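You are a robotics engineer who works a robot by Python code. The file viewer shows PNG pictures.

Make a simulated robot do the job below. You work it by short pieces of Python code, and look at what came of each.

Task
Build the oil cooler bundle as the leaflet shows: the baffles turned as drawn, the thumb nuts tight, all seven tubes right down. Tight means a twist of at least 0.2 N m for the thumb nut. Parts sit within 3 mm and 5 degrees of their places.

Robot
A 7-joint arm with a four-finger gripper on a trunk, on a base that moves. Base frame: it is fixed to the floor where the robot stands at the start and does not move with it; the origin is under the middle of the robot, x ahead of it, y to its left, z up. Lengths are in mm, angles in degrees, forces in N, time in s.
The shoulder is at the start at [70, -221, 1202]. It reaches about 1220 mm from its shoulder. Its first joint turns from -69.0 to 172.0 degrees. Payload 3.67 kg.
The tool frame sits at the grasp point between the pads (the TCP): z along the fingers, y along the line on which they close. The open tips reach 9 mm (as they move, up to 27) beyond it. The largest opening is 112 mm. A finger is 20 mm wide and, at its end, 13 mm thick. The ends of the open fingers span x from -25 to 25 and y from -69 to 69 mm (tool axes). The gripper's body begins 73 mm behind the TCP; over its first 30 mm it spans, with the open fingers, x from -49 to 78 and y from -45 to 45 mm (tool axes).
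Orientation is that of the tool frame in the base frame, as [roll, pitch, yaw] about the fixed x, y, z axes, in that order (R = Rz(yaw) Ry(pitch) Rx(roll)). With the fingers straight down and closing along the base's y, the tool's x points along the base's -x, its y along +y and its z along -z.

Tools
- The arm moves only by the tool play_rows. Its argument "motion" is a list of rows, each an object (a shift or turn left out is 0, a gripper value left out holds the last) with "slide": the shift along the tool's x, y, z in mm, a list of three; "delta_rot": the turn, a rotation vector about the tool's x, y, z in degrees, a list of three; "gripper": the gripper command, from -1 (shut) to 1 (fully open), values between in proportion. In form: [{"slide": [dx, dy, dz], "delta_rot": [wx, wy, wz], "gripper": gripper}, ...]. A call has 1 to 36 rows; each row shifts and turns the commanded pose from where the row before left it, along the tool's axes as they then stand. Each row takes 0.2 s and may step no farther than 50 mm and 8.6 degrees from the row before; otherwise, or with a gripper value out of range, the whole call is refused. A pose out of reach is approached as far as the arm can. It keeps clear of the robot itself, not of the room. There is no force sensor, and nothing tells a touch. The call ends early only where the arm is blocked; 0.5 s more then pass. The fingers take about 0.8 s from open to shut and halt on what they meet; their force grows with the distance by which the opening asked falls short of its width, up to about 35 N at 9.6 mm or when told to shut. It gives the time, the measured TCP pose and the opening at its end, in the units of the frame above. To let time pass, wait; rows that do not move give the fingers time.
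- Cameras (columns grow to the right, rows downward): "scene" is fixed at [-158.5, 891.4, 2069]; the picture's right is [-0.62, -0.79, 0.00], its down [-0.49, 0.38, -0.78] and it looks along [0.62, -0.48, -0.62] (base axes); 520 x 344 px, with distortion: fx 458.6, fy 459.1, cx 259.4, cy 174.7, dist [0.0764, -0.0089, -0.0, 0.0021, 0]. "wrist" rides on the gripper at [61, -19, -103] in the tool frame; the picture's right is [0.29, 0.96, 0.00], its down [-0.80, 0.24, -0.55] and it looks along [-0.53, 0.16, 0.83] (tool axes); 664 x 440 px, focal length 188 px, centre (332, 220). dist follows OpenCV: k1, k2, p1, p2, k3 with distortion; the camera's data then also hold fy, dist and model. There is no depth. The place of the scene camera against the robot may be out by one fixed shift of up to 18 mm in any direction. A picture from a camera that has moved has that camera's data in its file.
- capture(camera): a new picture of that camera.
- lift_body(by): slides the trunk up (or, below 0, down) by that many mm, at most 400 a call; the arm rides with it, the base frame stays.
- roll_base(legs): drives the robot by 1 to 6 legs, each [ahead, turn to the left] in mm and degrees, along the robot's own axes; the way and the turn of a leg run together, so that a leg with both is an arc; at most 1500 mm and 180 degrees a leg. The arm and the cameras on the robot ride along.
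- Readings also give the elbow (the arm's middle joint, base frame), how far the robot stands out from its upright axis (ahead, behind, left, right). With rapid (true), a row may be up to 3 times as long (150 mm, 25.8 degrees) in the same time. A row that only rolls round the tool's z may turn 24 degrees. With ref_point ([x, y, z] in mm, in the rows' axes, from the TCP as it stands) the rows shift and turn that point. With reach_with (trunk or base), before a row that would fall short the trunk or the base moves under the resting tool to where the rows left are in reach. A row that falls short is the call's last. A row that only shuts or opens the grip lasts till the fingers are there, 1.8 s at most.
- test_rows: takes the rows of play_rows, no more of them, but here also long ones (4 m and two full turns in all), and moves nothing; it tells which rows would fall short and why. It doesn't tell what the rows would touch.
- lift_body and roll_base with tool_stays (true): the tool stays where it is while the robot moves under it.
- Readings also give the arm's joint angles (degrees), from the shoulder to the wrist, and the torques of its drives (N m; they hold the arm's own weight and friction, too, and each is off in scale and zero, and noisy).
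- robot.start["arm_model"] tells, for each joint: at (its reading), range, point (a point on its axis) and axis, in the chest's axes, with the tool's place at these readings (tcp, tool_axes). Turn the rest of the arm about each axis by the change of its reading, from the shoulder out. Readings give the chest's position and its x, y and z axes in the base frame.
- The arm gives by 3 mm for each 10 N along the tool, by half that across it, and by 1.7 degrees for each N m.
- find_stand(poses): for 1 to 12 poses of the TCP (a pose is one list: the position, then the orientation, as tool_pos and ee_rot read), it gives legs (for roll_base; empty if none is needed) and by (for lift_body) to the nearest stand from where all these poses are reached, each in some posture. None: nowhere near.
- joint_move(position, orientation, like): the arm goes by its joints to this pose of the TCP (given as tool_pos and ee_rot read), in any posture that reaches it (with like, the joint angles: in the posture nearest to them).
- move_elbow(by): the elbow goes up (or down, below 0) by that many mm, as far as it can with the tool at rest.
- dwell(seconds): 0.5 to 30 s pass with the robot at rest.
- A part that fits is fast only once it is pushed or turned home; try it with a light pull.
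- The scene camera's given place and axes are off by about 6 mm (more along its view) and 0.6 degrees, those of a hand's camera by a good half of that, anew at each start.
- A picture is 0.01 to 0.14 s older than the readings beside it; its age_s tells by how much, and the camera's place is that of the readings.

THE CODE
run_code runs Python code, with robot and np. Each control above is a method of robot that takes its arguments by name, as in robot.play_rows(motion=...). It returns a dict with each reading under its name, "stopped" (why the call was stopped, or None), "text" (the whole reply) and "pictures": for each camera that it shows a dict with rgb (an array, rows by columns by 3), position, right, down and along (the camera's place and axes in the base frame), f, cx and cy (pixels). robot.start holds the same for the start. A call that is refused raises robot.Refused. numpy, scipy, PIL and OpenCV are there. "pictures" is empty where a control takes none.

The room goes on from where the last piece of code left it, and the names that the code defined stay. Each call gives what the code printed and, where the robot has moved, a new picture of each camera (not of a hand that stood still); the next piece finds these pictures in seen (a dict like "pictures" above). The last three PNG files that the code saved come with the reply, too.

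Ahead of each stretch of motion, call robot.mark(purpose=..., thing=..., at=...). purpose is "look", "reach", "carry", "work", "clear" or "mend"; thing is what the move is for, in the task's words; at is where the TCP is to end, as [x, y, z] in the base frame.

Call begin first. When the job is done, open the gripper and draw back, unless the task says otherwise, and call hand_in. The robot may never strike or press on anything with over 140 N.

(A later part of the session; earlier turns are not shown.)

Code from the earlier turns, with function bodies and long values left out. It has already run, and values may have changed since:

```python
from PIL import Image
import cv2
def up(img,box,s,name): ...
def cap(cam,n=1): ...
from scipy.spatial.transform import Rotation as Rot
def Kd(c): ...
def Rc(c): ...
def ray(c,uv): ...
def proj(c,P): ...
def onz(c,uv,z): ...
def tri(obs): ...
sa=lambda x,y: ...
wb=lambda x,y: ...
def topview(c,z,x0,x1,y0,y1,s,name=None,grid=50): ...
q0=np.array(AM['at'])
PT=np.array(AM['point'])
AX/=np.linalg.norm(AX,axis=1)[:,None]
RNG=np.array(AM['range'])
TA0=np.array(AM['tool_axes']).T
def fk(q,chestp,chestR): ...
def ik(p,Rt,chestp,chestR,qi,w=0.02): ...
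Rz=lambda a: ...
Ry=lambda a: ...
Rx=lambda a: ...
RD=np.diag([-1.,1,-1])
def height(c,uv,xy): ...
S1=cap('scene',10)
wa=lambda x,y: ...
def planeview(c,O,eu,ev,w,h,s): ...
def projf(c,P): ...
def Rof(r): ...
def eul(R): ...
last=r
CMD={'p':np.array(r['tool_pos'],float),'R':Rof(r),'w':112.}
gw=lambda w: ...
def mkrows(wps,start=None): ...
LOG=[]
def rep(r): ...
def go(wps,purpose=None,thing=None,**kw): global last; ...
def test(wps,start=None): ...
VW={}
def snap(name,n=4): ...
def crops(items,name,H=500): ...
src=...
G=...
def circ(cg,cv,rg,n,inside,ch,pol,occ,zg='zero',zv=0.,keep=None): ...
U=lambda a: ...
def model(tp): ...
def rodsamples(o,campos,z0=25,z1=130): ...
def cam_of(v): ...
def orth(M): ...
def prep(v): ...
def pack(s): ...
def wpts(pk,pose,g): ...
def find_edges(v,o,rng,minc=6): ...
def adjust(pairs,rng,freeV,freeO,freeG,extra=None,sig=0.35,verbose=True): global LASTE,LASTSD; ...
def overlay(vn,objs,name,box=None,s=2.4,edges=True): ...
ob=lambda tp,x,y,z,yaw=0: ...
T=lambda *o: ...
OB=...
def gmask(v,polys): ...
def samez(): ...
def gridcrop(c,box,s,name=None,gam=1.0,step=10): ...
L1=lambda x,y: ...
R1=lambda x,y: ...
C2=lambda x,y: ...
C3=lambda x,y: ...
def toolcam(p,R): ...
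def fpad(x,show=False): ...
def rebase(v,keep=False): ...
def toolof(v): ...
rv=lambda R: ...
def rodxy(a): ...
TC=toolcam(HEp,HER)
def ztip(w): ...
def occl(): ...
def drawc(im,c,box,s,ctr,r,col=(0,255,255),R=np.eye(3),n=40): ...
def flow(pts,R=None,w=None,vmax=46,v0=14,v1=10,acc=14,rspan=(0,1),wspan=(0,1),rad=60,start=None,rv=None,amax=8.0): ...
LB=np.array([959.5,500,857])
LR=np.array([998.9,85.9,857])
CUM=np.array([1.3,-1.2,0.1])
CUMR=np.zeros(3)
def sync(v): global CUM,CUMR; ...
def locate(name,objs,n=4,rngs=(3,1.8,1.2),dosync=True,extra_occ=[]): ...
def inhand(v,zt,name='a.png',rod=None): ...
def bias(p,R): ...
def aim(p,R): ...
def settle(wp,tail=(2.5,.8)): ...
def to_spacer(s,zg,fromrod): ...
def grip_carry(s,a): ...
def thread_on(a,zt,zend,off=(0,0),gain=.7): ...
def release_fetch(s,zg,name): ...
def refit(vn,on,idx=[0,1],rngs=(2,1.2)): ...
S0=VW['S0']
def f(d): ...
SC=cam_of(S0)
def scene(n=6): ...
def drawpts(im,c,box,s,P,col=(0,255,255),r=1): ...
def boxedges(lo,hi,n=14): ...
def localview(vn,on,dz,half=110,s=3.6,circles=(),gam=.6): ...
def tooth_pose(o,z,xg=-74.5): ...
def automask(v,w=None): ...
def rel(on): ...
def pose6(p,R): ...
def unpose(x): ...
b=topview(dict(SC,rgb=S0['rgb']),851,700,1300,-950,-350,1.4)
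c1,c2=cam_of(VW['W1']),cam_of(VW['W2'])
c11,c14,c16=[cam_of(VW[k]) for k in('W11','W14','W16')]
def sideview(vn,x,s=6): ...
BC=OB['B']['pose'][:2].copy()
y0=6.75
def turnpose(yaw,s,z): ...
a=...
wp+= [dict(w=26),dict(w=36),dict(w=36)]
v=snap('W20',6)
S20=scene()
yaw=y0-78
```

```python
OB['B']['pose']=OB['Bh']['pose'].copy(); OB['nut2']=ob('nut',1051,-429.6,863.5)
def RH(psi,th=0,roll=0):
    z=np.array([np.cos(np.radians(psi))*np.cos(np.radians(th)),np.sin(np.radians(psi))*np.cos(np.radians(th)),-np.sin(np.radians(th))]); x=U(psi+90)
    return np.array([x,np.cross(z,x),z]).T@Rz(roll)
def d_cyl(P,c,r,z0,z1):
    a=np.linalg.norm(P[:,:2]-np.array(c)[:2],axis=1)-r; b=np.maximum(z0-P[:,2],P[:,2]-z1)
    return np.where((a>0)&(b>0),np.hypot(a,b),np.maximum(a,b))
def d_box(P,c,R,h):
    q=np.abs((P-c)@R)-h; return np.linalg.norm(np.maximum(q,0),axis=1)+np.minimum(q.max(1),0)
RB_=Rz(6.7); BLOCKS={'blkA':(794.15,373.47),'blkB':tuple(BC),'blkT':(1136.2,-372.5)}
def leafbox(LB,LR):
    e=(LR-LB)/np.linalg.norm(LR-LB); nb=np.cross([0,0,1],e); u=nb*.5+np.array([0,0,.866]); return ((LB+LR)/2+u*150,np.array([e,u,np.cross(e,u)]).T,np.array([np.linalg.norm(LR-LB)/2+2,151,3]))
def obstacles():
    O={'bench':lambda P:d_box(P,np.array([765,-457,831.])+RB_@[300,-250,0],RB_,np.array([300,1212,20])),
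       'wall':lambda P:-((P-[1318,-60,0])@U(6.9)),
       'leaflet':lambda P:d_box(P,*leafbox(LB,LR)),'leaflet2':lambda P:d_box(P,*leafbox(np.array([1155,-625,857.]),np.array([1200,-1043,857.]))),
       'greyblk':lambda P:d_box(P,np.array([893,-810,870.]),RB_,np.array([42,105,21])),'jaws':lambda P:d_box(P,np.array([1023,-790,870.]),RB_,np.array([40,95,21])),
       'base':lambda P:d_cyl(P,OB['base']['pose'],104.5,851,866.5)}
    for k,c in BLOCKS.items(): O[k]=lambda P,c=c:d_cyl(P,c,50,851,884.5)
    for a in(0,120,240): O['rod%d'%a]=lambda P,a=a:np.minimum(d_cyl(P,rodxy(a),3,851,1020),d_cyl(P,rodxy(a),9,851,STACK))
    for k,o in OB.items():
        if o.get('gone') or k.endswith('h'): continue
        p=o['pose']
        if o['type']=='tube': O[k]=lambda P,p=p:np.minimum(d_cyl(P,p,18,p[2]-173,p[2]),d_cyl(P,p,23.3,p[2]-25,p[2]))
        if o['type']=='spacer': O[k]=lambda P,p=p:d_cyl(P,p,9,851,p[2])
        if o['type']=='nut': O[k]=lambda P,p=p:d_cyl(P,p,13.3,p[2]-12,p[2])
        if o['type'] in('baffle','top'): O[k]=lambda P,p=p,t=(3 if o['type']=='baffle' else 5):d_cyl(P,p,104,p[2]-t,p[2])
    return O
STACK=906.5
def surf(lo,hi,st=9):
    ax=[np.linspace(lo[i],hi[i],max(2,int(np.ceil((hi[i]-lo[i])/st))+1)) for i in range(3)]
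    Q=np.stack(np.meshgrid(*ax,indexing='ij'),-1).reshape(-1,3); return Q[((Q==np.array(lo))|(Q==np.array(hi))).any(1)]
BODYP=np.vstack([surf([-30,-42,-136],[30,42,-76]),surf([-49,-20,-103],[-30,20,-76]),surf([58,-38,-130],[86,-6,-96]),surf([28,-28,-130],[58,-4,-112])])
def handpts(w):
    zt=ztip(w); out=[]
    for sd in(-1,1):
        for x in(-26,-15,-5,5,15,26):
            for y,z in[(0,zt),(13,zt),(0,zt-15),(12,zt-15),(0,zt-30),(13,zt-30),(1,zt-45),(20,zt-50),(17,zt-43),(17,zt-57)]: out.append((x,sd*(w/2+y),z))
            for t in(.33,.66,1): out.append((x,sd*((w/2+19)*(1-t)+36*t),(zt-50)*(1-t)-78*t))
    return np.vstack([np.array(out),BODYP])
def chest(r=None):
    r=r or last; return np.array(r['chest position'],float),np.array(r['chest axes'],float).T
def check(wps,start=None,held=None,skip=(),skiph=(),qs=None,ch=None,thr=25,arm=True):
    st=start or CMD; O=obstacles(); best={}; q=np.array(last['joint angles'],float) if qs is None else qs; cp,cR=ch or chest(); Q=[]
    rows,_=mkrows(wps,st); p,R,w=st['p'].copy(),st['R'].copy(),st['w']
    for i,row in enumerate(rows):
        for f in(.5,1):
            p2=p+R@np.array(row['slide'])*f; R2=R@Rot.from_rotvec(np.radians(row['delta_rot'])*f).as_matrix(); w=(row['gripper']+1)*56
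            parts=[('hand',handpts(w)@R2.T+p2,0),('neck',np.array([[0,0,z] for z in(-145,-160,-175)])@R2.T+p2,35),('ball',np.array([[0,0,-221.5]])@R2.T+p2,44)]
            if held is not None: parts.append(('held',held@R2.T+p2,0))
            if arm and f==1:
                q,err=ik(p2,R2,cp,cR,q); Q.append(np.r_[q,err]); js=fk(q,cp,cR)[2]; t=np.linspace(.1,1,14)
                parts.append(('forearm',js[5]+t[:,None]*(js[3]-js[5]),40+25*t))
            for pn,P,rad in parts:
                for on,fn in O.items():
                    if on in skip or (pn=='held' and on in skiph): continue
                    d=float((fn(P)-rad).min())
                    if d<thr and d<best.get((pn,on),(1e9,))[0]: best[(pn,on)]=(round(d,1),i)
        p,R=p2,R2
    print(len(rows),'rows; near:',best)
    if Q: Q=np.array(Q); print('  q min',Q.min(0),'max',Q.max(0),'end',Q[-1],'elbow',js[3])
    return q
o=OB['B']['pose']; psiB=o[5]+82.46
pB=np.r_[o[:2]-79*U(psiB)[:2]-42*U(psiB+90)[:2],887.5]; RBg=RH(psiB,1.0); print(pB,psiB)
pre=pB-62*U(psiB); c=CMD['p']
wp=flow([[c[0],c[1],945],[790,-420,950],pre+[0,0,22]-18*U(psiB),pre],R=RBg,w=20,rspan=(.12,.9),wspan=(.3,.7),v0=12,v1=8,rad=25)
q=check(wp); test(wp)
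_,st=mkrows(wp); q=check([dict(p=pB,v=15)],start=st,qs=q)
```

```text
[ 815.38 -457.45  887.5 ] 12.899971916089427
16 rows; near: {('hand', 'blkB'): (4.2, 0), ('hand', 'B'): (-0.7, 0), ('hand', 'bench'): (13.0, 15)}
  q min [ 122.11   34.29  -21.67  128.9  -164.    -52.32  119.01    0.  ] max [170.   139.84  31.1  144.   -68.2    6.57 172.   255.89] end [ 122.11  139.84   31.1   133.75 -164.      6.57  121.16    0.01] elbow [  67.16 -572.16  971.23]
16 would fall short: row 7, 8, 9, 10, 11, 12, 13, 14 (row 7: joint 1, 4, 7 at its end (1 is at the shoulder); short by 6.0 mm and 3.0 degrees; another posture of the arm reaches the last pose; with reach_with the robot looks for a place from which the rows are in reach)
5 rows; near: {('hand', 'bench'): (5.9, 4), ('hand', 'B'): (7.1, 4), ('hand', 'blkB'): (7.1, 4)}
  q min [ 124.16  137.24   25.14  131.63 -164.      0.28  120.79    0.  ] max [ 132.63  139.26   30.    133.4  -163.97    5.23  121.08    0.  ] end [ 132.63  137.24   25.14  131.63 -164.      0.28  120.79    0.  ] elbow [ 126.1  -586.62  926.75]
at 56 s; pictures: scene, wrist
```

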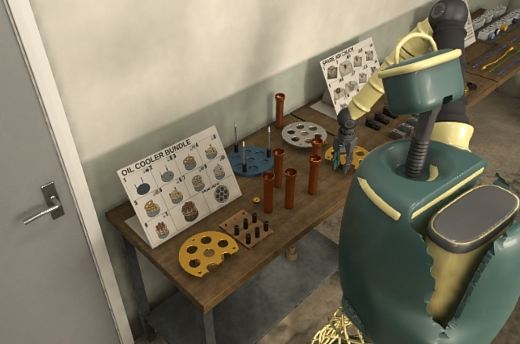

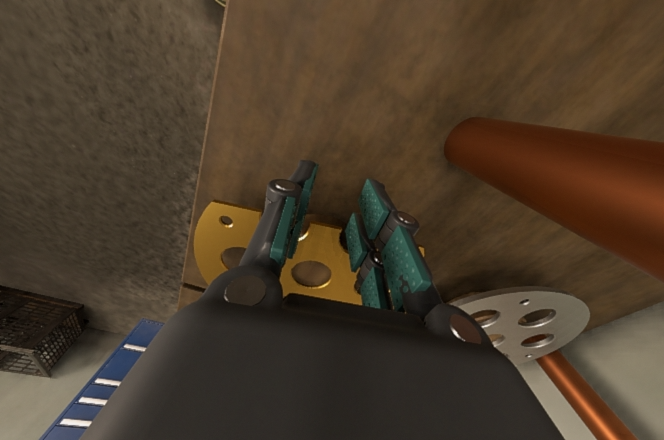

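```python
def Rax(a,deg): return Rot.from_rotvec(a*np.radians(deg)).as_matrix()
def sub1(w,u,v):
    u=u-w*(w@u); v=v-w*(w@v); return np.degrees(np.arctan2(w@np.cross(u,v),u@v))
def dec3(a,b,c,R):
    v=R@c; ab=a@b; al=(ab*(b@c)-a@v)/(ab*ab-1); be=(ab*(a@v)-b@c)/(ab*ab-1); x=np.cross(a,b); g2=(1-al*al-be*be-2*al*be*ab)/(x@x)
    if g2<-1e-6: return []
    out=[]
    for sg in(1,-1):
        z=al*a+be*b+sg*np.sqrt(max(g2,0))*x; t2=sub1(b,c,z); t1=sub1(a,z,v); Rr=(Rax(a,t1)@Rax(b,t2)).T@R
        u=np.cross(c,[.3,.5,.8]); out.append([t1,t2,sub1(c,u,Rr@u)])
    return out
SH=PT[1]; WR=PT[5]
q4s=np.linspace(2,144,143); d4=np.array([np.linalg.norm(Rax(AX[3],a-q0[3])@(WR-PT[3])+PT[3]-SH) for a in q4s]); i0=int(np.argmax(d4))
def wrapq(q):
    m=RNG.mean(1); return (q-m+180)%360-180+m
def ikall(p,R,cp,cR,sw):
    """sw: swivel, 0 elbow up, positive out to the right"""
    Wt=cR.T@(p+R@[0,0,-221.5]-cp); d=np.linalg.norm(Wt-SH)
    if d>d4.max() or d<d4[-1]: return []
    q4=np.interp(-d,-d4[i0:],q4s[i0:]); R4=Rax(AX[3],q4-q0[3]); W4=R4@(WR-PT[3])+PT[3]
    def frame(a,e):
        a=a/np.linalg.norm(a); e=e-a*(a@e); e/=np.linalg.norm(e); return np.array([a,e,np.cross(a,e)]).T
    a=(Wt-SH)/d; F1=frame(a,np.array([0,0,1.])); R123=Rax(a,sw)@F1@frame(W4-SH,PT[3]-SH).T
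    out=[]
    for s in dec3(AX[0],AX[1],AX[2],R123):
        for w in dec3(AX[4],AX[5],AX[6],(R123@R4).T@cR.T@R@TA0.T):
            q=wrapq(np.r_[np.array(s)+q0[:3],q4,np.array(w)+q0[4:]]); out.append((q,np.minimum(q-RNG[:,0],RNG[:,1]-q).min(),cR@(R123@(PT[3]-SH)+SH)+cp))
    return out
def listp(p,R,ch=None,sws=range(-30,181,15)):
    cp,cR=ch or chest()
    for sw in sws:
        for q,m,e in ikall(np.array(p,float),R,cp,cR,sw):
            if m>0: print(' sw',sw,q.round(0),'margin',round(m),'elbow',e.round(0))
print('now'); listp(CMD['p'],CMD['R'],sws=range(0,91,15))
print('pre'); listp(pre,RBg)
print('pick'); listp(pB,RBg)
print('place'); listp([1197.6,-150,1030],RH(90))
print('place low'); listp([1197.6,-150,925],RH(90,6))
```

```text
607. -657. 1371.]
 sw 60 [133.  59.  28. 129.  92.  59. -51.] margin 15 elbow [ 607. -657. 1371.]
 sw 75 [114.  69.  52. 129. -93. -73. 129.] margin 15 elbow [ 582. -696. 1268.]
 sw 75 [114.  69.  52. 129.  87.  73. -51.] margin 15 elbow [ 582. -696. 1268.]
 sw 90 [ 75.  73.  97. 129. -98. -87. 127.] margin 15 elbow [ 561. -707. 1157.]
 sw 90 [ 75.  73.  97. 129.  82.  87. -53.] margin 15 elbow [ 561. -707. 1157.]
pre
 sw -15 [ 116.   44.  -31.  134.  111. -109. -109.] margin 6 elbow [ 712. -598. 1334.]
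 sw -15 [116.  44. -31. 134. -69. 109.  71.] margin 6 elbow [ 712. -598. 1334.]
 sw 0 [ 127.   56.  -32.  134.  105.  -95. -113.] margin 10 elbow [ 616. -662. 1345.]
 sw 0 [127.  56. -32. 134. -75.  95.  67.] margin 10 elbow [ 616. -662. 1345.]
 sw 15 [ 143.   67.  -39.  134.  100.  -81. -116.] margin 10 elbow [ 510. -708. 1334.]
 sw 15 [143.  67. -39. 134. -80.  81.  64.] margin 10 elbow [ 510. -708. 1334.]
 sw 15 [ -37.  113.  141.  134.  100.  -81. -116.] margin 6 elbow [ 510. -708. 1334.]
 sw 15 [-37. 113. 141. 134. -80.  81.  64.] margin 6 elbow [ 510. -708. 1334.]
 sw 30 [  -5.  105.  117.  134.   96.  -67. -118.] margin 10 elbow [ 402. -733. 1301.]
 sw 30 [ -5. 105. 117. 134. -84.  67.  62.] margin 10 elbow [ 402. -733. 1301.]
 sw 45 [  51.  104.   70.  134.   92.  -53. -119.] margin 10 elbow [ 299. -735. 1249.]
 sw 45 [ 51. 104.  70. 134. -88.  53.  61.] margin 10 elbow [ 299. -735. 1249.]
 sw 60 [  88.  112.   42.  134.   87.  -39. -119.] margin 10 elbow [ 207. -714. 1181.]
 sw 60 [ 88. 112.  42. 134. -93.  39.  61.] margin 10 elbow [ 207. -714. 1181.]
 sw 75 [ 106.  122.   33.  134.   79.  -25. -115.] margin 10 elbow [ 134. -672. 1103.]
 sw 75 [ 106.  122.   33.  134. -101.   25.   65.] margin 10 elbow [ 134. -672. 1103.]
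 sw 90 [117. 134.  31. 134.  58. -12. -99.] margin 10 elbow [  84. -612. 1018.]
 sw 90 [ 117.  134.   31.  134. -122.   12.   81.] margin 10 elbow [  84. -612. 1018.]
 sw 105 [126. 145.  32. 134. -38.  -8.  -7.] margin 2 elbow [  60. -536.  933.]
 sw 120 [ -46.   24. -145.  134.  -75.  -20.   26.] margin 2 elbow [  64. -452.  854.]
 sw 120 [ -46.   24. -145.  134.  105.   20. -154.] margin 2 elbow [  64. -452.  854.]
 sw 135 [ -37.   13. -141.  134.  -84.  -34.   32.] margin 6 elbow [  96. -364.  786.]
 sw 135 [ -37.   13. -141.  134.   96.   34. -148.] margin 6 elbow [  96. -364.  786.]
 sw 150 [ -28.    3. -135.  134.  -90.  -48.   33.] margin 10 elbow [ 154. -278.  734.]
 sw 150 [ -28.    3. -135.  134.   90.   48. -147.] margin 10 elbow [ 154. -278.  734.]
 sw 165 [ -18.   -5. -128.  134.  -94.  -63.   32.] margin 10 elbow [ 234. -201.  701.]
 sw 165 [ -18.   -5. -128.  134.   86.   63. -148.] margin 10 elbow [ 234. -201.  701.]
 sw 180 [  -7.  -13. -119.  134.  -99.  -77.   30.] margin 10 elbow [ 330. -137.  690.]
 sw 180 [  -7.  -13. -119.  134.   81.   77. -150.] margin 10 elbow [ 330. -137.  690.]
pick
 sw -15 [ 114.   36.  -27.  132.  121. -110. -102.] margin 5 elbow [ 767. -536. 1342.]
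 sw -15 [114.  36. -27. 132. -59. 110.  78.] margin 5 elbow [ 767. -536. 1342.]
 sw 0 [ 122.   48.  -25.  132.  114.  -98. -109.] margin 12 elbow [ 684. -614. 1353.]
 sw 0 [122.  48. -25. 132. -66.  98.  71.] margin 12 elbow [ 684. -614. 1353.]
 sw 15 [ 131.   60.  -25.  132.  109.  -85. -114.] margin 12 elbow [ 588. -677. 1342.]
 sw 15 [131.  60. -25. 132. -71.  85.  66.] margin 12 elbow [ 588. -677. 1342.]
 sw 30 [ 146.   71.  -31.  132.  105.  -71. -118.] margin 12 elbow [ 487. -720. 1308.]
 sw 30 [146.  71. -31. 132. -75.  71.  62.] margin 12 elbow [ 487. -720. 1308.]
 sw 45 [   6.   99.  116.  132.  101.  -57. -122.] margin 12 elbow [ 388. -740. 1255.]
 sw 45 [  6.  99. 116. 132. -79.  57.  58.] margin 12 elbow [ 388. -740. 1255.]
 sw 60 [  84.  102.   47.  132.   98.  -43. -125.] margin 12 elbow [ 296. -736. 1186.]
 sw 60 [ 84. 102.  47. 132. -82.  43.  55.] margin 12 elbow [ 296. -736. 1186.]
 sw 75 [ 111.  112.   28.  132.   95.  -29. -127.] margin 12 elbow [ 219. -709. 1106.]
 sw 75 [111. 112.  28. 132. -85.  29.  53.] margin 12 elbow [ 219. -709. 1106.]
 sw 90 [ 124.  124.   24.  132.   92.  -15. -129.] margin 12 elbow [ 162. -660. 1020.]
 sw 90 [124. 124.  24. 132. -88.  15.  51.] margin 12 elbow [ 162. -660. 1020.]
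 sw 105 [ 132.  136.   25.  132.   77.   -1. -120.] margin 11 elbow [ 128. -593.  933.]
 sw 105 [ 132.  136.   25.  132. -103.    1.   60.] margin 11 elbow [ 128. -593.  933.]
 sw 150 [ -26.   10. -143.  132.  -97.  -41.   39.] margin 4 elbow [ 182. -330.  731.]
 sw 150 [ -26.   10. -143.  132.   83.   41. -141.] margin 4 elbow [ 182. -330.  731.]
 sw 165 [ -17.   -1. -137.  132. -100.  -55.   36.] margin 10 elbow [ 247. -242.  698.]
 sw 165 [ -17.   -1. -137.  132.   80.   55. -144.] margin 10 elbow [ 247. -242.  698.]
 sw 180 [  -7.   -9. -129.  132. -104.  -69.   32.] margin 12 elbow [ 331. -164.  686.]
 sw 180 [  -7.   -9. -129.  132.   76.   69. -148.] margin 12 elbow [ 331. -164.  686.]
place
 sw -30 [ 108.   -6.  -29.   72.  107. -115.  -48.] margin 0 elbow [ 878. -180. 1335.]
 sw -30 [108.  -6. -29.  72. -73. 115. 132.] margin 0 elbow [ 878. -180. 1335.]
 sw -15 [ 112.    1.  -16.   72.   94. -106.  -50.] margin 9 elbow [ 872. -243. 1360.]
 sw -15 [112.   1. -16.  72. -86. 106. 130.] margin 9 elbow [ 872. -243. 1360.]
 sw 0 [113.  10.  -4.  72.  82. -97. -50.] margin 18 elbow [ 862. -310. 1369.]
 sw 0 [113.  10.  -4.  72. -98.  97. 130.] margin 18 elbow [ 862. -310. 1369.]
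 sw 15 [113.  18.   8.  72.  70. -88. -47.] margin 27 elbow [ 848. -377. 1360.]
 sw 15 [ 113.   18.    8.   72. -110.   88.  133.] margin 27 elbow [ 848. -377. 1360.]
 sw 30 [110.  26.  22.  72.  58. -80. -43.] margin 35 elbow [ 831. -438. 1335.]
 sw 30 [ 110.   26.   22.   72. -122.   80.  137.] margin 35 elbow [ 831. -438. 1335.]
 sw 45 [106.  34.  36.  72.  45. -73. -38.] margin 42 elbow [ 813. -490. 1294.]
 sw 45 [ 106.   34.   36.   72. -135.   73.  142.] margin 29 elbow [ 813. -490. 1294.]
 sw 60 [ 98.  40.  53.  72.  30. -67. -30.] margin 48 elbow [ 795. -530. 1240.]
 sw 60 [  98.   40.   53.   72. -150.   67.  150.] margin 14 elbow [ 795. -530. 1240.]
 sw 75 [ 88.  44.  72.  72.  14. -64. -21.] margin 51 elbow [ 777. -553. 1178.]
 sw 90 [ 76.  45.  93.  72.  -2. -63. -10.] margin 52 elbow [ 762. -559. 1111.]
 sw 105 [ 65.  43. 113.  72. -19. -64.  -0.] margin 34 elbow [ 750. -548. 1045.]
 sw 120 [ 56.  38. 132.  72. -34. -68.   9.] margin 15 elbow [ 742. -520.  983.]
 sw 120 [  56.   38.  132.   72.  146.   68. -171.] margin 1 elbow [ 742. -520.  983.]
place low
 sw -30 [ 101.   -5.  -28.   67.  103. -109.  -53.] margin 6 elbow [ 891. -190. 1273.]
 sw -30 [101.  -5. -28.  67. -77. 109. 127.] margin 6 elbow [ 891. -190. 1273.]
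 sw -15 [ 104.    2.  -15.   67.   90. -100.  -54.] margin 15 elbow [ 888. -250. 1296.]
 sw -15 [104.   2. -15.  67. -90. 100. 126.] margin 15 elbow [ 888. -250. 1296.]
 sw 0 [106.  10.  -3.  67.  78. -92. -53.] margin 23 elbow [ 879. -313. 1304.]
 sw 0 [ 106.   10.   -3.   67. -102.   92.  127.] margin 23 elbow [ 879. -313. 1304.]
 sw 15 [105.  18.  10.  67.  66. -83. -50.] margin 32 elbow [ 865. -375. 1296.]
 sw 15 [ 105.   18.   10.   67. -114.   83.  130.] margin 32 elbow [ 865. -375. 1296.]
 sw 30 [103.  26.  24.  67.  53. -76. -46.] margin 39 elbow [ 847. -432. 1273.]
 sw 30 [ 103.   26.   24.   67. -127.   76.  134.] margin 37 elbow [ 847. -432. 1273.]
 sw 45 [ 98.  32.  39.  67.  39. -70. -39.] margin 45 elbow [ 827. -480. 1235.]
 sw 45 [  98.   32.   39.   67. -141.   70.  141.] margin 23 elbow [ 827. -480. 1235.]
 sw 60 [ 91.  38.  56.  67.  23. -65. -31.] margin 50 elbow [ 806. -516. 1186.]
 sw 60 [  91.   38.   56.   67. -157.   65.  149.] margin 7 elbow [ 806. -516. 1186.]
 sw 75 [ 81.  41.  74.  67.   7. -63. -22.] margin 52 elbow [ 784. -537. 1130.]
 sw 90 [ 71.  42.  94.  67. -10. -63. -12.] margin 52 elbow [ 764. -542. 1069.]
 sw 105 [ 60.  40. 114.  67. -26. -66.  -3.] margin 33 elbow [ 748. -530. 1008.]
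 sw 120 [ 52.  36. 132.  67. -41. -71.   4.] margin 15 elbow [ 735. -503.  951.]
at 56 s; pictures: none, as the robot has not moved
```

```python
def nearest(p,R,qref,sw,ch=None):
    cp,cR=ch or chest(); S=[s for s in ikall(np.array(p,float),R,cp,cR,sw) if s[1]>0]
    return min(S,key=lambda s:np.abs(s[0]-qref).sum())[0]
def jpath(qa,qb,n=20,ch=None):
    cp,cR=ch or chest(); return [fk(qa+(qb-qa)*t,cp,cR) for t in np.linspace(0,1,n+1)]
def jcheck(qa,qb,w,held=None,skip=(),skiph=(),ch=None,thr=40,show=True):
    O=obstacles(); best={}; J=jpath(qa,qb,24,ch)
    for i,(p2,R2,js) in enumerate(J):
        t=np.linspace(.1,1,14)
        parts=[('hand',handpts(w)@R2.T+p2,0),('neck',np.array([[0,0,z] for z in(-145,-160,-175)])@R2.T+p2,35),('ball',np.array([[0,0,-221.5]])@R2.T+p2,44),('forearm',js[5]+t[:,None]*(js[3]-js[5]),40+25*t)]
        if held is not None: parts.append(('held',held@R2.T+p2,0))
        for pn,P,rad in parts:
            for on,fn in O.items():
                if on in skip or (pn=='held' and on in skiph): continue
                d=float((fn(P)-rad).min())
                if d<thr and d<best.get((pn,on),(1e9,))[0]: best[(pn,on)]=(round(d,1),i)
    print('near',best)
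    if show: print(np.array([j[0] for j in J[::3]]).round(0).tolist())
qn=np.array(last['joint angles']); c=CMD['p']
for za,zb,back in((980,930,70),(1010,950,70),(1030,960,70),(1000,980,62)):
    qa=nearest([c[0]-10,c[1]-20,za],CMD['R'],qn,28); pe=pB-back*U(psiB); pe[2]=zb; qb=nearest(pe,RBg,np.array([122,48,-25,132,-66,98,71]),5)
    print(za,zb,qa.round(0),qb.round(0)); jcheck(qa,qb,30)
```

```text
980 930 [155.  32.  -1. 130. -57. -34. 107.] [141.  57. -42. 137. -78.  90.  67.]
near {('hand', 'blkB'): (-16.7, 9), ('hand', 'B'): (-1.5, 17), ('hand', 'bench'): (-1.3, 13)}
[[848.0, -349.0, 980.0], [859.0, -354.0, 944.0], [865.0, -361.0, 917.0], [865.0, -369.0, 901.0], [858.0, -382.0, 893.0], [843.0, -398.0, 893.0], [820.0, -419.0, 900.0], [789.0, -445.0, 913.0], [747.0, -473.0, 930.0]]
1010 950 [158.  31.  -1. 130. -52. -36. 104.] [145.  55. -45. 139. -77.  89.  69.]
near {('hand', 'B'): (-1.5, 9), ('hand', 'blkB'): (-13.9, 13), ('hand', 'bench'): (19.6, 13)}
[[848.0, -349.0, 1010.0], [862.0, -359.0, 971.0], [870.0, -368.0, 943.0], [870.0, -379.0, 923.0], [862.0, -392.0, 913.0], [847.0, -407.0, 912.0], [822.0, -426.0, 919.0], [789.0, -448.0, 932.0], [747.0, -473.0, 950.0]]
1030 960 [161.  30.  -1. 130. -49. -38. 101.] [146.  54. -46. 140. -77.  89.  69.]
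near {('hand', 'blkB'): (-2.3, 14), ('hand', 'B'): (-1.5, 16), ('hand', 'bench'): (31.2, 14)}
[[848.0, -349.0, 1030.0], [864.0, -362.0, 989.0], [873.0, -373.0, 958.0], [873.0, -385.0, 937.0], [866.0, -398.0, 926.0], [849.0, -413.0, 923.0], [824.0, -430.0, 929.0], [790.0, -450.0, 941.0], [747.0, -473.0, 960.0]]
1000 980 [157.  31.  -1. 130. -53. -36. 105.] [148.  51. -46. 141. -76.  89.  71.]
near {('hand', 'blkB'): (-2.8, 12), ('hand', 'B'): (-1.5, 11), ('hand', 'bench'): (30.7, 12)}
[[848.0, -349.0, 1000.0], [860.0, -358.0, 966.0], [866.0, -367.0, 942.0], [865.0, -378.0, 928.0], [859.0, -390.0, 923.0], [845.0, -405.0, 928.0], [823.0, -424.0, 939.0], [793.0, -446.0, 957.0], [755.0, -471.0, 980.0]]
at 56 s; pictures: none, as the robot has not moved
```

```python
cp,cR=chest()
for up_,zb,back,sw in((130,960,75,15),(150,950,75,15),(150,940,90,20),(170,930,80,20),(170,920,90,25)):
    ch=(cp+[0,0,up_],cR); pe=pB-back*U(psiB); pe[2]=zb; qb=nearest(pe,RBg,np.array([122,48,-25,132,-66,98,71]),sw,ch)
    print(up_,zb,qb.round(0)); jcheck(qn,qb,36,ch=ch,thr=50)
listp([1197.6,-150,925],RH(90,6),ch=(cp+[0,0,170],cR),sws=(0,30))
```

```text
130 960 [132.  73. -30. 129. -83.  81.  62.]
near {('hand', 'tE'): (42.7, 3), ('hand', 'blkB'): (23.8, 15), ('hand', 'B'): (20.7, 15)}
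[[858.0, -328.0, 1034.0], [864.0, -329.0, 1003.0], [866.0, -334.0, 980.0], [865.0, -343.0, 966.0], [858.0, -359.0, 957.0], [844.0, -381.0, 953.0], [821.0, -409.0, 953.0], [787.0, -441.0, 956.0], [742.0, -474.0, 960.0]]
150 950 [122.  74. -21. 126. -83.  82.  62.]
near {('hand', 'tE'): (30.7, 5), ('hand', 'blkB'): (20.5, 16), ('hand', 'B'): (17.4, 17)}
[[858.0, -328.0, 1054.0], [866.0, -322.0, 1017.0], [870.0, -321.0, 990.0], [870.0, -328.0, 971.0], [864.0, -343.0, 958.0], [850.0, -366.0, 951.0], [827.0, -398.0, 947.0], [791.0, -435.0, 947.0], [742.0, -474.0, 950.0]]
150 940 [132.  81. -29. 125. -88.  76.  61.]
near {('hand', 'tE'): (42.8, 3), ('hand', 'blkB'): (22.5, 17), ('hand', 'B'): (18.2, 20)}
[[858.0, -328.0, 1054.0], [867.0, -334.0, 1022.0], [871.0, -343.0, 997.0], [870.0, -356.0, 978.0], [861.0, -374.0, 965.0], [844.0, -397.0, 955.0], [816.0, -423.0, 948.0], [778.0, -450.0, 943.0], [728.0, -478.0, 940.0]]
170 930 [108.  81.  -6. 122. -87.  77.  61.]
near {('hand', 'tE'): (14.8, 6), ('hand', 'B'): (3.7, 19), ('hand', 'blkB'): (6.9, 19), ('hand', 'bench'): (40.4, 19)}
[[858.0, -328.0, 1074.0], [868.0, -313.0, 1031.0], [874.0, -305.0, 997.0], [875.0, -307.0, 973.0], [870.0, -321.0, 955.0], [856.0, -347.0, 942.0], [831.0, -384.0, 934.0], [792.0, -428.0, 930.0], [737.0, -475.0, 930.0]]
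170 920 [104.  87.   0. 121. -91.  72.  61.]
near {('hand', 'tE'): (13.6, 5), ('hand', 'B'): (-1.4, 20), ('hand', 'blkB'): (-2.2, 19), ('hand', 'bench'): (30.8, 20)}
[[858.0, -328.0, 1074.0], [868.0, -310.0, 1029.0], [873.0, -300.0, 994.0], [874.0, -301.0, 968.0], [869.0, -315.0, 949.0], [854.0, -342.0, 935.0], [827.0, -381.0, 925.0], [785.0, -427.0, 920.0], [728.0, -478.0, 920.0]]
 sw 0 [ 87.  10.   1.  50.  78. -91. -54.] margin 24 elbow [ 885. -314. 1310.]
 sw 0 [  87.   10.    1.   50. -102.   91.  126.] margin 24 elbow [ 885. -314. 1310.]
 sw 30 [ 84.  22.  29.  50.  51. -80. -48.] margin 35 elbow [ 858. -400. 1288.]
 sw 30 [  84.   22.   29.   50. -129.   80.  132.] margin 35 elbow [ 858. -400. 1288.]
at 56 s; pictures: none, as the robot has not moved
```

```python
def other(fn,purpose,thing,at,setR=None,**kw):
    global last,CUM,CUMR
    robot.mark(purpose=purpose,thing=thing,at=[round(float(x),1) for x in at])
    r=fn(**kw); last=r; CMD['p']=np.array(r['tool_pos'],float); CMD['R']=Rof(r); CUM=np.zeros(3); CUMR=np.zeros(3); rep(r)
    LOG.append((dict(CMD),{k:v for k,v in r.items() if k!='pictures'}))
    if r['stopped']: print(r['text'])
    return r
other(robot.lift_body,'clear','baffle',CMD['p']+[0,0,130],by=130)
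pe=pB-75*U(psiB); pe[2]=975; qb=nearest(pe,RBg,np.array([122,48,-25,132,-66,98,71]),15); print(qb)
jcheck(np.array(last['joint angles']),qb,36,thr=50)
other(robot.joint_move,'reach','baffle',pe,position=pe.tolist(),orientation=eul(RBg).tolist(),like=qb.tolist())
v=locate('W21',['B','top','tE','tD','tC','base'],n=6)
overlay('W21',['B','top','tE','tD','tC','base'],'a.png');
```

```text
t 58.1 pos [858.0, -329.0, 1030.9] rot [179.9, -0.1, 108.9] w 35.6 | err [0. 0. 0.] [0. 0. 0.] | stopped None
   q [143.3, 33.6, 4.6, 128.7, -70.7, -31.1, 121.4] tq [31.95, -11.45, 11.04, -5.19, 0.09, 0.12, -0.16] elbow [665.1, -505.2, 1659.2] chest [304.0, -0.9, 1330.6]
[136.77  71.23 -34.58 130.32 -82.28  81.2   62.61]
near {('hand', 'tE'): (45.7, 2), ('hand', 'B'): (30.1, 14), ('hand', 'blkB'): (33.3, 14)}
[[857.0, -328.0, 1032.0], [861.0, -332.0, 1004.0], [863.0, -339.0, 984.0], [861.0, -350.0, 971.0], [854.0, -366.0, 965.0], [840.0, -387.0, 963.0], [817.0, -413.0, 965.0], [785.0, -443.0, 969.0], [742.0, -474.0, 975.0]]
t 62.5 pos [740.4, -474.1, 974.6] rot [91.3, -0.2, 102.9] w 35.6 | err [0. 0. 0.] [0. 0. 0.] | stopped None
   q [135.2, 70.8, -33.7, 130.2, -82.1, 81.9, 62.7] tq [14.4, -18.62, 5.52, 7.7, -0.48, 1.62, -0.14] elbow [505.0, -715.6, 1422.4] chest [305.3, 0.1, 1333.5]
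W21 B:153,0.15 top:100,0.19 tE:6,0.82 base:25,0.26
  tool [ 740.41 -475.17  973.66] [ 91.23  -0.03 102.84] d [-0.57 -0.47 -0.73 -0.11 -0.11 -0.04] -cmd [ 0.01 -1.07 -0.94] [-0.15 -0.1  -0.06] cum [ 0.01 -1.07 -0.94] [-0.15 -0.1  -0.06]
at 62 s; pictures: scene, wrist, a.png
```

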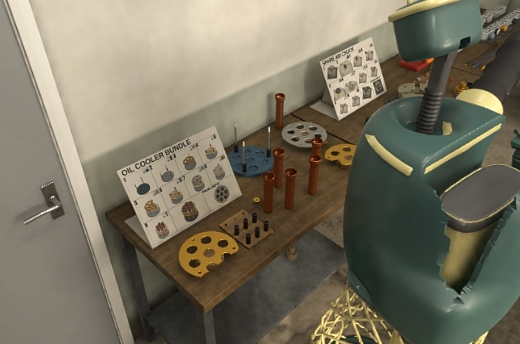

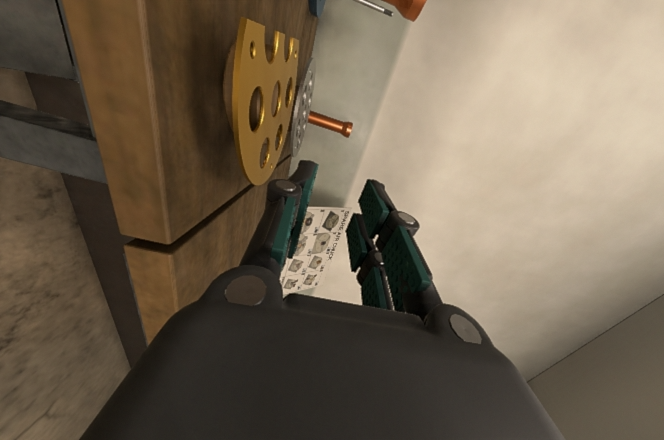

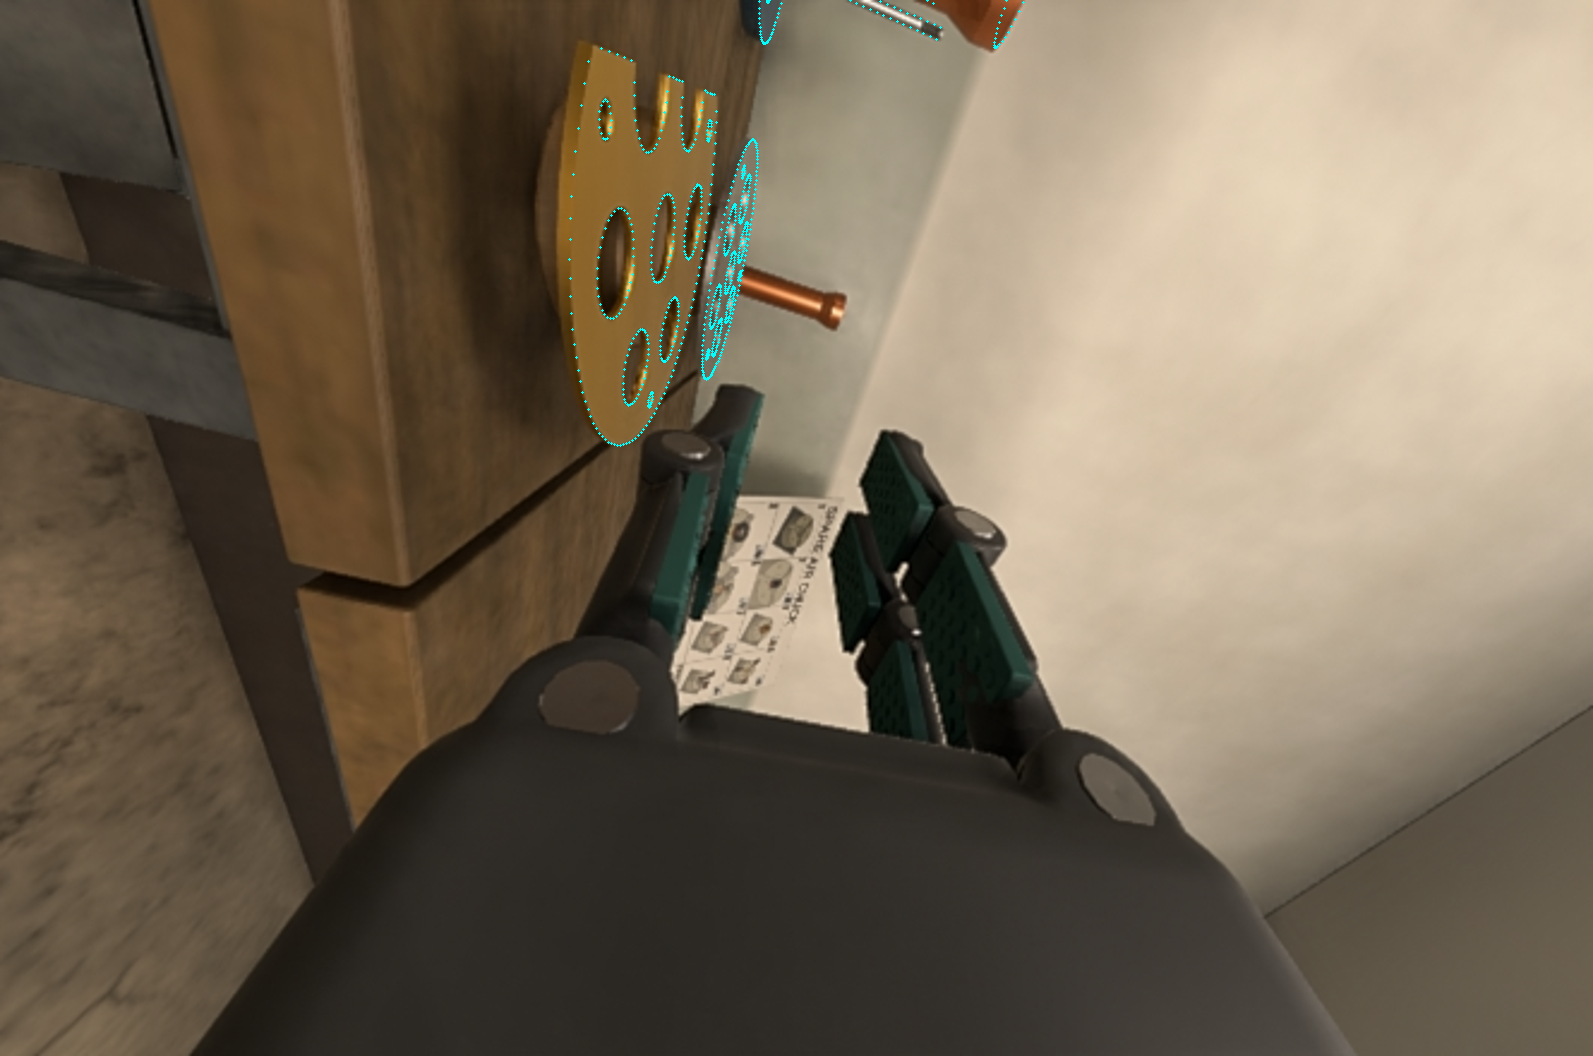

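```python
c21=cam_of(VW['W21']); print('bench corner',tri([(c21,wa(409,585)),(c16,wa(464,168))]))
pre=pB-58*U(psiB)
wp=settle(flow([pB-72*U(psiB)+[0,0,4],pre],R=RBg,w=21,v0=14,v1=7,rad=14))
check(wp); test(wp)
go(wp,'reach','baffle')
v=locate('W22',['B','top','base'],n=6)
im=overlay('W22',['B'],None,box=(230,0,450,300),s=4); Image.fromarray(im).save('a.png')
```

```text
bench corner (array([ 774.51, -545.92,  848.88]), [0.1, 0.1])
7 rows; near: {('hand', 'B'): (10.9, 6), ('hand', 'bench'): (12.5, 6)}
  q min [132.45  73.19 -32.06 120.71 -90.94  63.09  60.69   0.  ] max [135.27  91.99 -23.48 128.77 -83.06  80.38  62.3    0.  ] end [135.27  91.99 -23.48 120.71 -90.94  63.09  60.69   0.  ] elbow [ 378.07 -739.94 1286.42]
7 every row is in reach
t 65.0 pos [761.5, -469.2, 888.8] rot [90.6, 0.0, 102.8] w 21.2 | err [2.66 1.2  1.3 ] [ 0.09 -0.39 -0.1 ] | stopped None
   q [130.9, 92.9, -18.1, 120.9, -91.2, 62.2, 60.4] tq [8.65, -16.38, 11.85, 10.44, -0.49, 1.4, -0.04] elbow [370.2, -738.4, 1279.6] chest [305.4, 0.2, 1333.5]
W22 B:55,0.28 top:6,0.86 base:43,0.27
  tool [ 760.98 -468.83  889.3 ] [ 90.58  -0.01 102.85] d [-0.14  0.44  0.51 -0.01 -0.01  0.03] -cmd [2.14 1.57 1.8 ] [ 0.11 -0.41 -0.05] cum [2.14 0.5  0.86] [-0.05 -0.51 -0.11]
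at 65 s; pictures: scene, wrist, a.png
```

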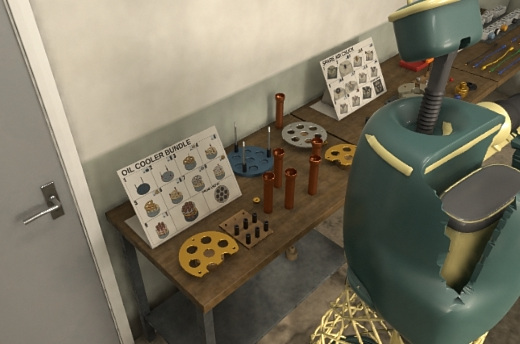

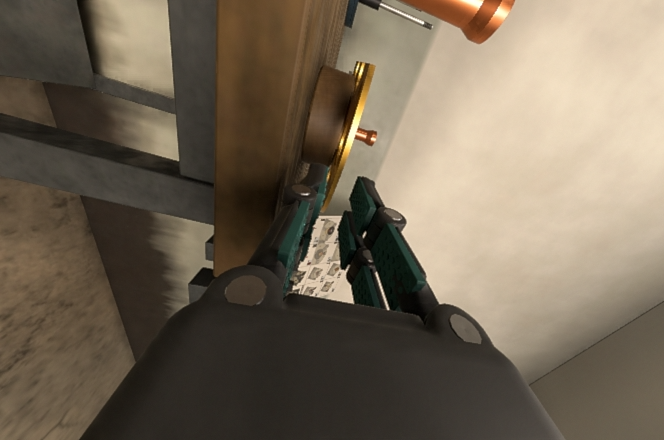

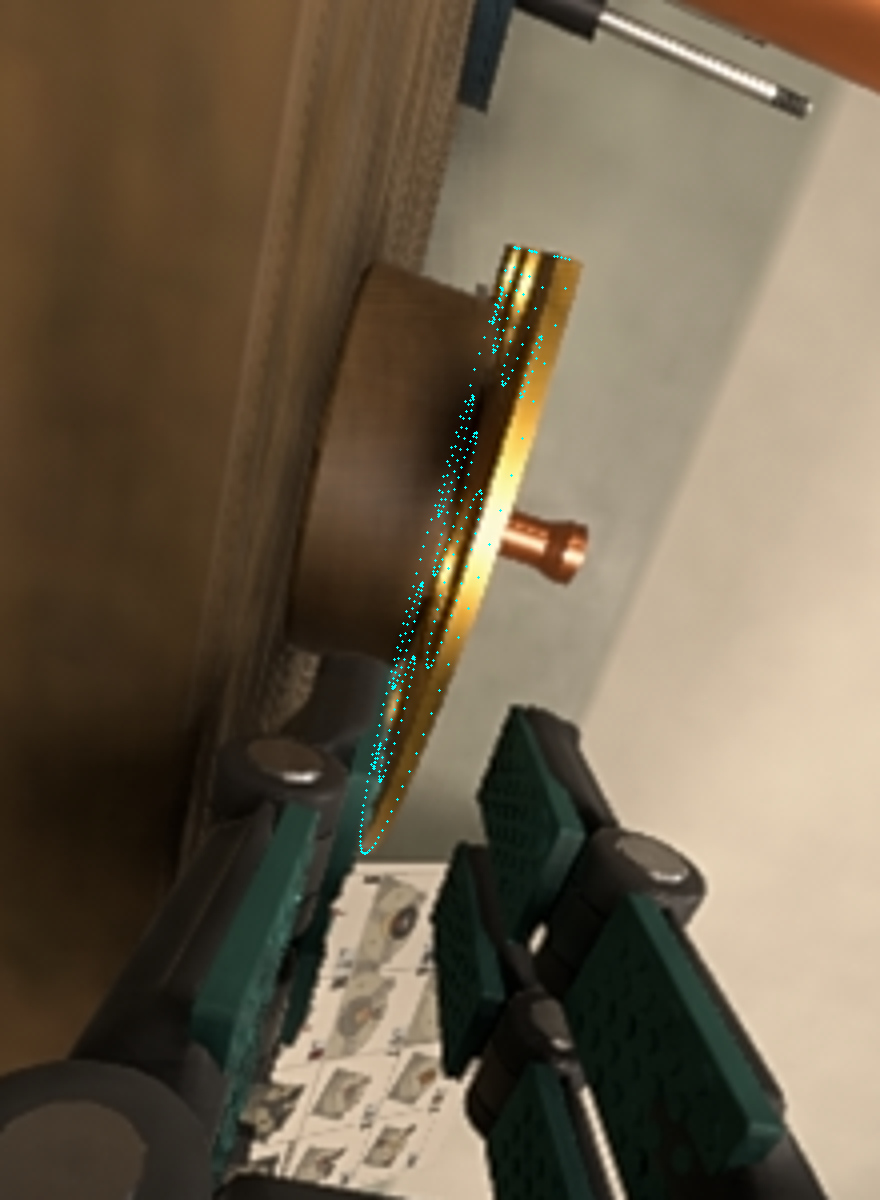

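```python
G.update(tB=3.,tT=5.)
def sidesamples(o,campos):
    tp=o['type']; Ro=Rot.from_rotvec(np.radians(o['pose'][3:])).as_matrix(); cl=Ro.T@(campos-o['pose'][:3]); tg='tB' if tp=='baffle' else 'tT'; rg='Rb' if tp=='baffle' else 'Rt'
    below=cl[2]<-G[tg]/2; s=[]
    for a in np.arange(0,360,2.):
        d=U(a); P=G[rg]*d
        if tp=='baffle' and P[0]<-G['cut']+2: continue
        vis=d@(cl-P)>0; low=(not vis) if below else vis
        s.append(dict(t=[(rg,d),(tg,np.array([0,0,-1. if low else 0])),('zero',np.zeros(3))],n=d,tan=np.array([-d[1],d[0],0]),ch='rod',pol=1,occ=False))
    if tp=='baffle':
        yc=np.sqrt(G['Rb']**2-G['cut']**2)
        for sg in(1,-1):
            P=np.array([-G['cut'],sg*yc,0]); n1=np.array([-1.,0,0]); n2=P/G['Rb']
            if (n1@(cl-P))*(n2@(cl-P))<0:
                v=cl-P; v[2]=0; n=np.cross(v,[0,0,1.]); n/=np.linalg.norm(n); n*=np.sign(n@(n1+n2))
                for f in np.linspace(.25,.75,10): s.append(dict(t=[('one',P),(tg,np.array([0,0,-f])),('zero',np.zeros(3))],n=n,tan=np.array([0,0,1.]),ch='rod',pol=1,occ=False))
    return s
src2=src[src.index('def find_edges'):src.index('def adjust')].replace("c=cam_of(prep(v)); s=model(o['type'])","c=cam_of(prep(v)); s=sidesamples(o,c['position']) if graz(o,c) else model(o['type'])")
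def graz(o,c):
    if o['type'] not in('baffle','top'): return False
    Ro=Rot.from_rotvec(np.radians(o['pose'][3:])).as_matrix(); cl=Ro.T@(c['position']-o['pose'][:3]); return cl[2]<0.16*np.linalg.norm(cl[:2])
exec(src2)
def sideoverlay(vn,on,box,s,name=None,gam=.7):
    v=VW[vn]; c=cam_of(v); im=gridcrop(v,box,s,gam=gam); o=OB[on]
    P,_=wpts(pack(sidesamples(o,c['position'])),o['pose'],np.array(list(G.values()))); drawpts(im,c,box,s,P)
    if name: Image.fromarray(im).save(name)
    return im
v=VW['W22']; v['d'][:]=0
im0=sideoverlay('W22','B',(300,50,400,220),7)
c=cam_of(v); o=OB['B']['pose']
drawc(im0,c,(300,50,400,220),7,o[:3]-[0,0,3],102.45,(255,0,0),n=180)
box=(225,10,305,190); im1=gridcrop(VW['W21'],box,6.6,gam=.7); c=cam_of(VW['W21'])
drawc(im1,c,box,6.6,o[:3],102.45,n=180); drawc(im1,c,box,6.6,o[:3]-[0,0,3],102.45,(255,0,0),n=180); drawc(im1,c,box,6.6,o[:3]-[0,0,4],102.45,(0,255,0),n=180)
Image.fromarray(np.hstack([im0[:1180],im1[:1180]])).save('a.png'); print(toolof(v)[0])
```

```text
[ 761.1  -469.33  888.76]
at 65 s; pictures: a.png
```

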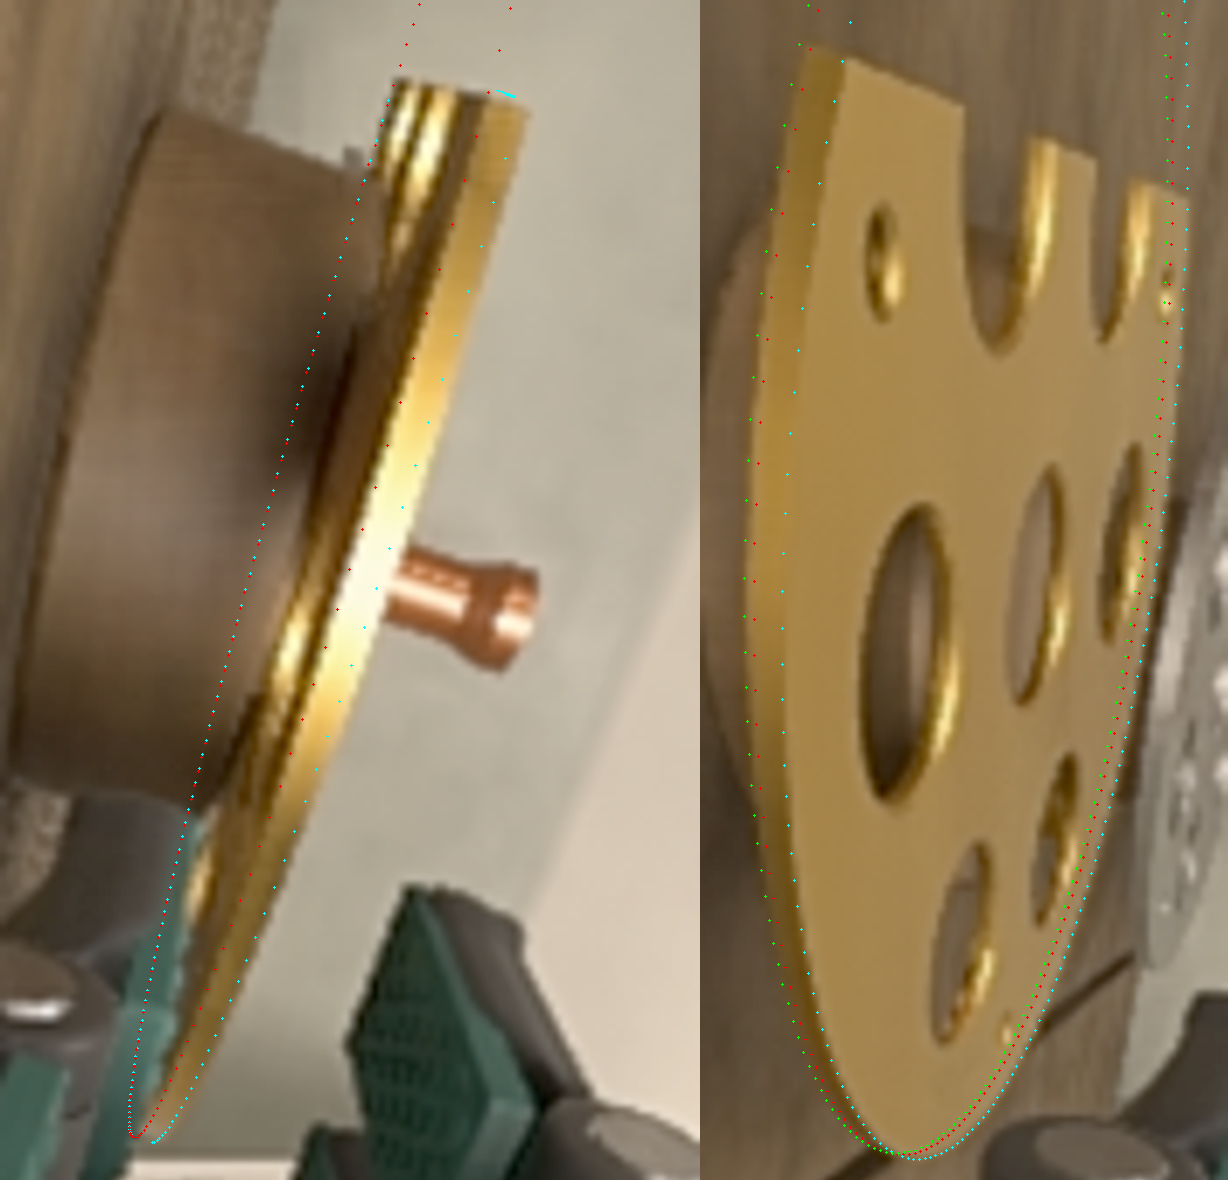

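```python
G['tB']=4.
for rg in (2.5,1.2): adjust([('W22','B'),('W22','base')],rg,{'W22':(.7,.15)},{},[])
sync(VW['W22']); print(CMD['p'],eul(CMD['R']))
RBg=RH(psiB,0.3); pg=pB.copy(); pg[2]=887.0
go(settle(flow([pg],R=RBg,vmax=18,v0=8,v1=6)),'reach','baffle')
v=locate('W23',['B','base'],n=6)
sideoverlay('W23','B',(290,0,420,300),4,'a.png');
```

```text
W22/B:62,0.25 W22/base:49,0.51
W22/B:58,0.23 W22/base:43,0.23
[ 760.74 -469.01  887.87] [ 90.49  -0.01 102.82]
t 66.6 pos [815.1, -457.1, 888.7] rot [90.5, 0.0, 102.7] w 21.2 | err [-0.28  0.35  1.7 ] [-0.04  0.2  -0.2 ] | stopped None
   q [140.7, 101.5, -17.2, 119.0, -91.4, 49.0, 58.5] tq [7.78, -19.33, 14.32, 10.75, -0.48, 1.54, -0.16] elbow [334.2, -727.8, 1222.8] chest [305.3, 0.1, 1333.5]
W23 B:71,0.20 base:21,0.18
  tool [ 814.53 -457.35  887.05] [ 90.42  -0.08 102.78] d [-1.04  0.21 -1.56  0.03 -0.05  0.03] -cmd [-0.85  0.1   0.05] [ 0.05  0.14 -0.12] cum [ 1.06  0.43 -0.52] [ 0.02 -0.46 -0.26]
at 67 s; pictures: scene, wrist, a.png
```

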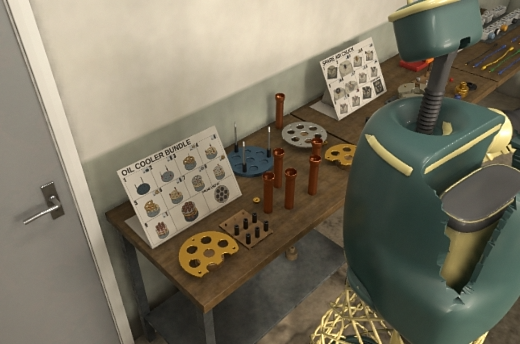

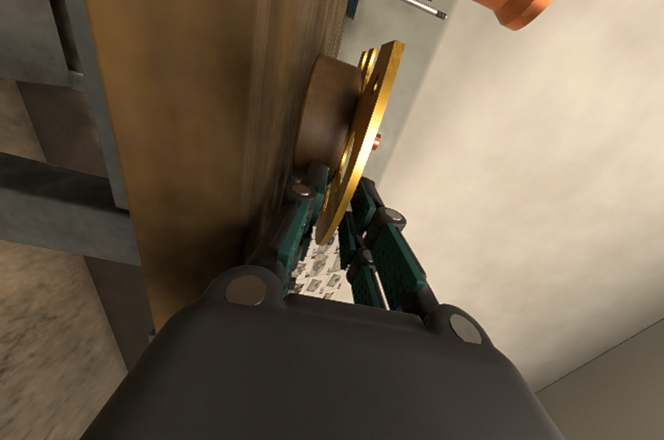

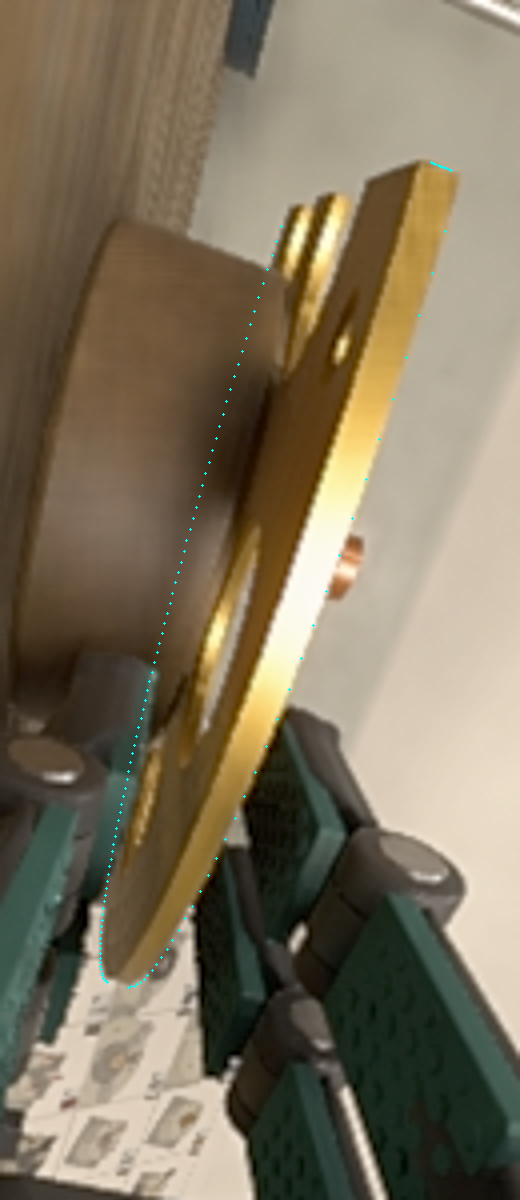

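```python
def relpose(on,v):
    p,R=toolof(v); po,Ro=unpose(OB[on]['pose']); return R.T@(po-p),R.T@Ro
def setheld(on,v,rel):
    p,R=toolof(v); OB[on]['pose']=pose6(p+R@rel[0],R@rel[1])
REL=relpose('B',VW['W23']); REL[0][1]=2.0; print(REL)
c=CMD['p'].copy(); c[2]=886.0
go([dict(p=c,w=12),dict(w=7),dict(w=0),dict(n=2)],'reach','baffle')
go(flow([c+[0,0,45]],v0=4,acc=7,v1=8,vmax=20),'carry','baffle')
v=snap('W24',6); rebase(v); automask(v); v['occl']=occl(); setheld('Bh',v,REL); OB['B']['gone']=True
S24=scene(); VW['S24']=S24; S24['occl']=occl()
sideoverlay('W24','Bh',(290,0,420,300),4,'a.png');
im=gridcrop(S24,(300,110,400,190),10,gam=.7); P,_=wpts(pack(model('baffle')),OB['Bh']['pose'],np.array(list(G.values()))); drawpts(im,SC,(300,110,400,190),10,P); Image.fromarray(im).save('b.png')
```

```text
(array([41.88,  2.  , 79.71]), array([[-0.99,  0.13,  0.  ],
       [ 0.  ,  0.01,  1.  ],
       [ 0.13,  0.99, -0.01]]))
t 68.1 pos [815.5, -456.4, 886.8] rot [90.5, -0.1, 103.1] w 3.7 | err [0.97 0.95 0.8 ] [0.01 0.08 0.32] | stopped None
   q [140.8, 101.5, -17.3, 118.8, -92.0, 49.0, 59.0] tq [8.35, -19.51, 12.98, 11.96, -0.42, 1.19, -0.28] elbow [334.2, -727.8, 1222.8] chest [305.2, 0.2, 1333.5]
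t 69.9 pos [816.7, -457.7, 932.2] rot [91.0, -0.2, 103.1] w 3.7 | err [ 2.17 -0.35  1.2 ] [-0.01  0.59  0.32] | stopped None
   q [134.0, 89.2, -15.0, 123.6, -83.8, 58.3, 58.5] tq [14.89, -18.77, 17.78, 12.09, -1.01, 3.29, 0.05] elbow [403.0, -740.0, 1305.5] chest [305.7, -0.3, 1333.5]
at 70 s; pictures: scene, wrist, a.png, b.png
```

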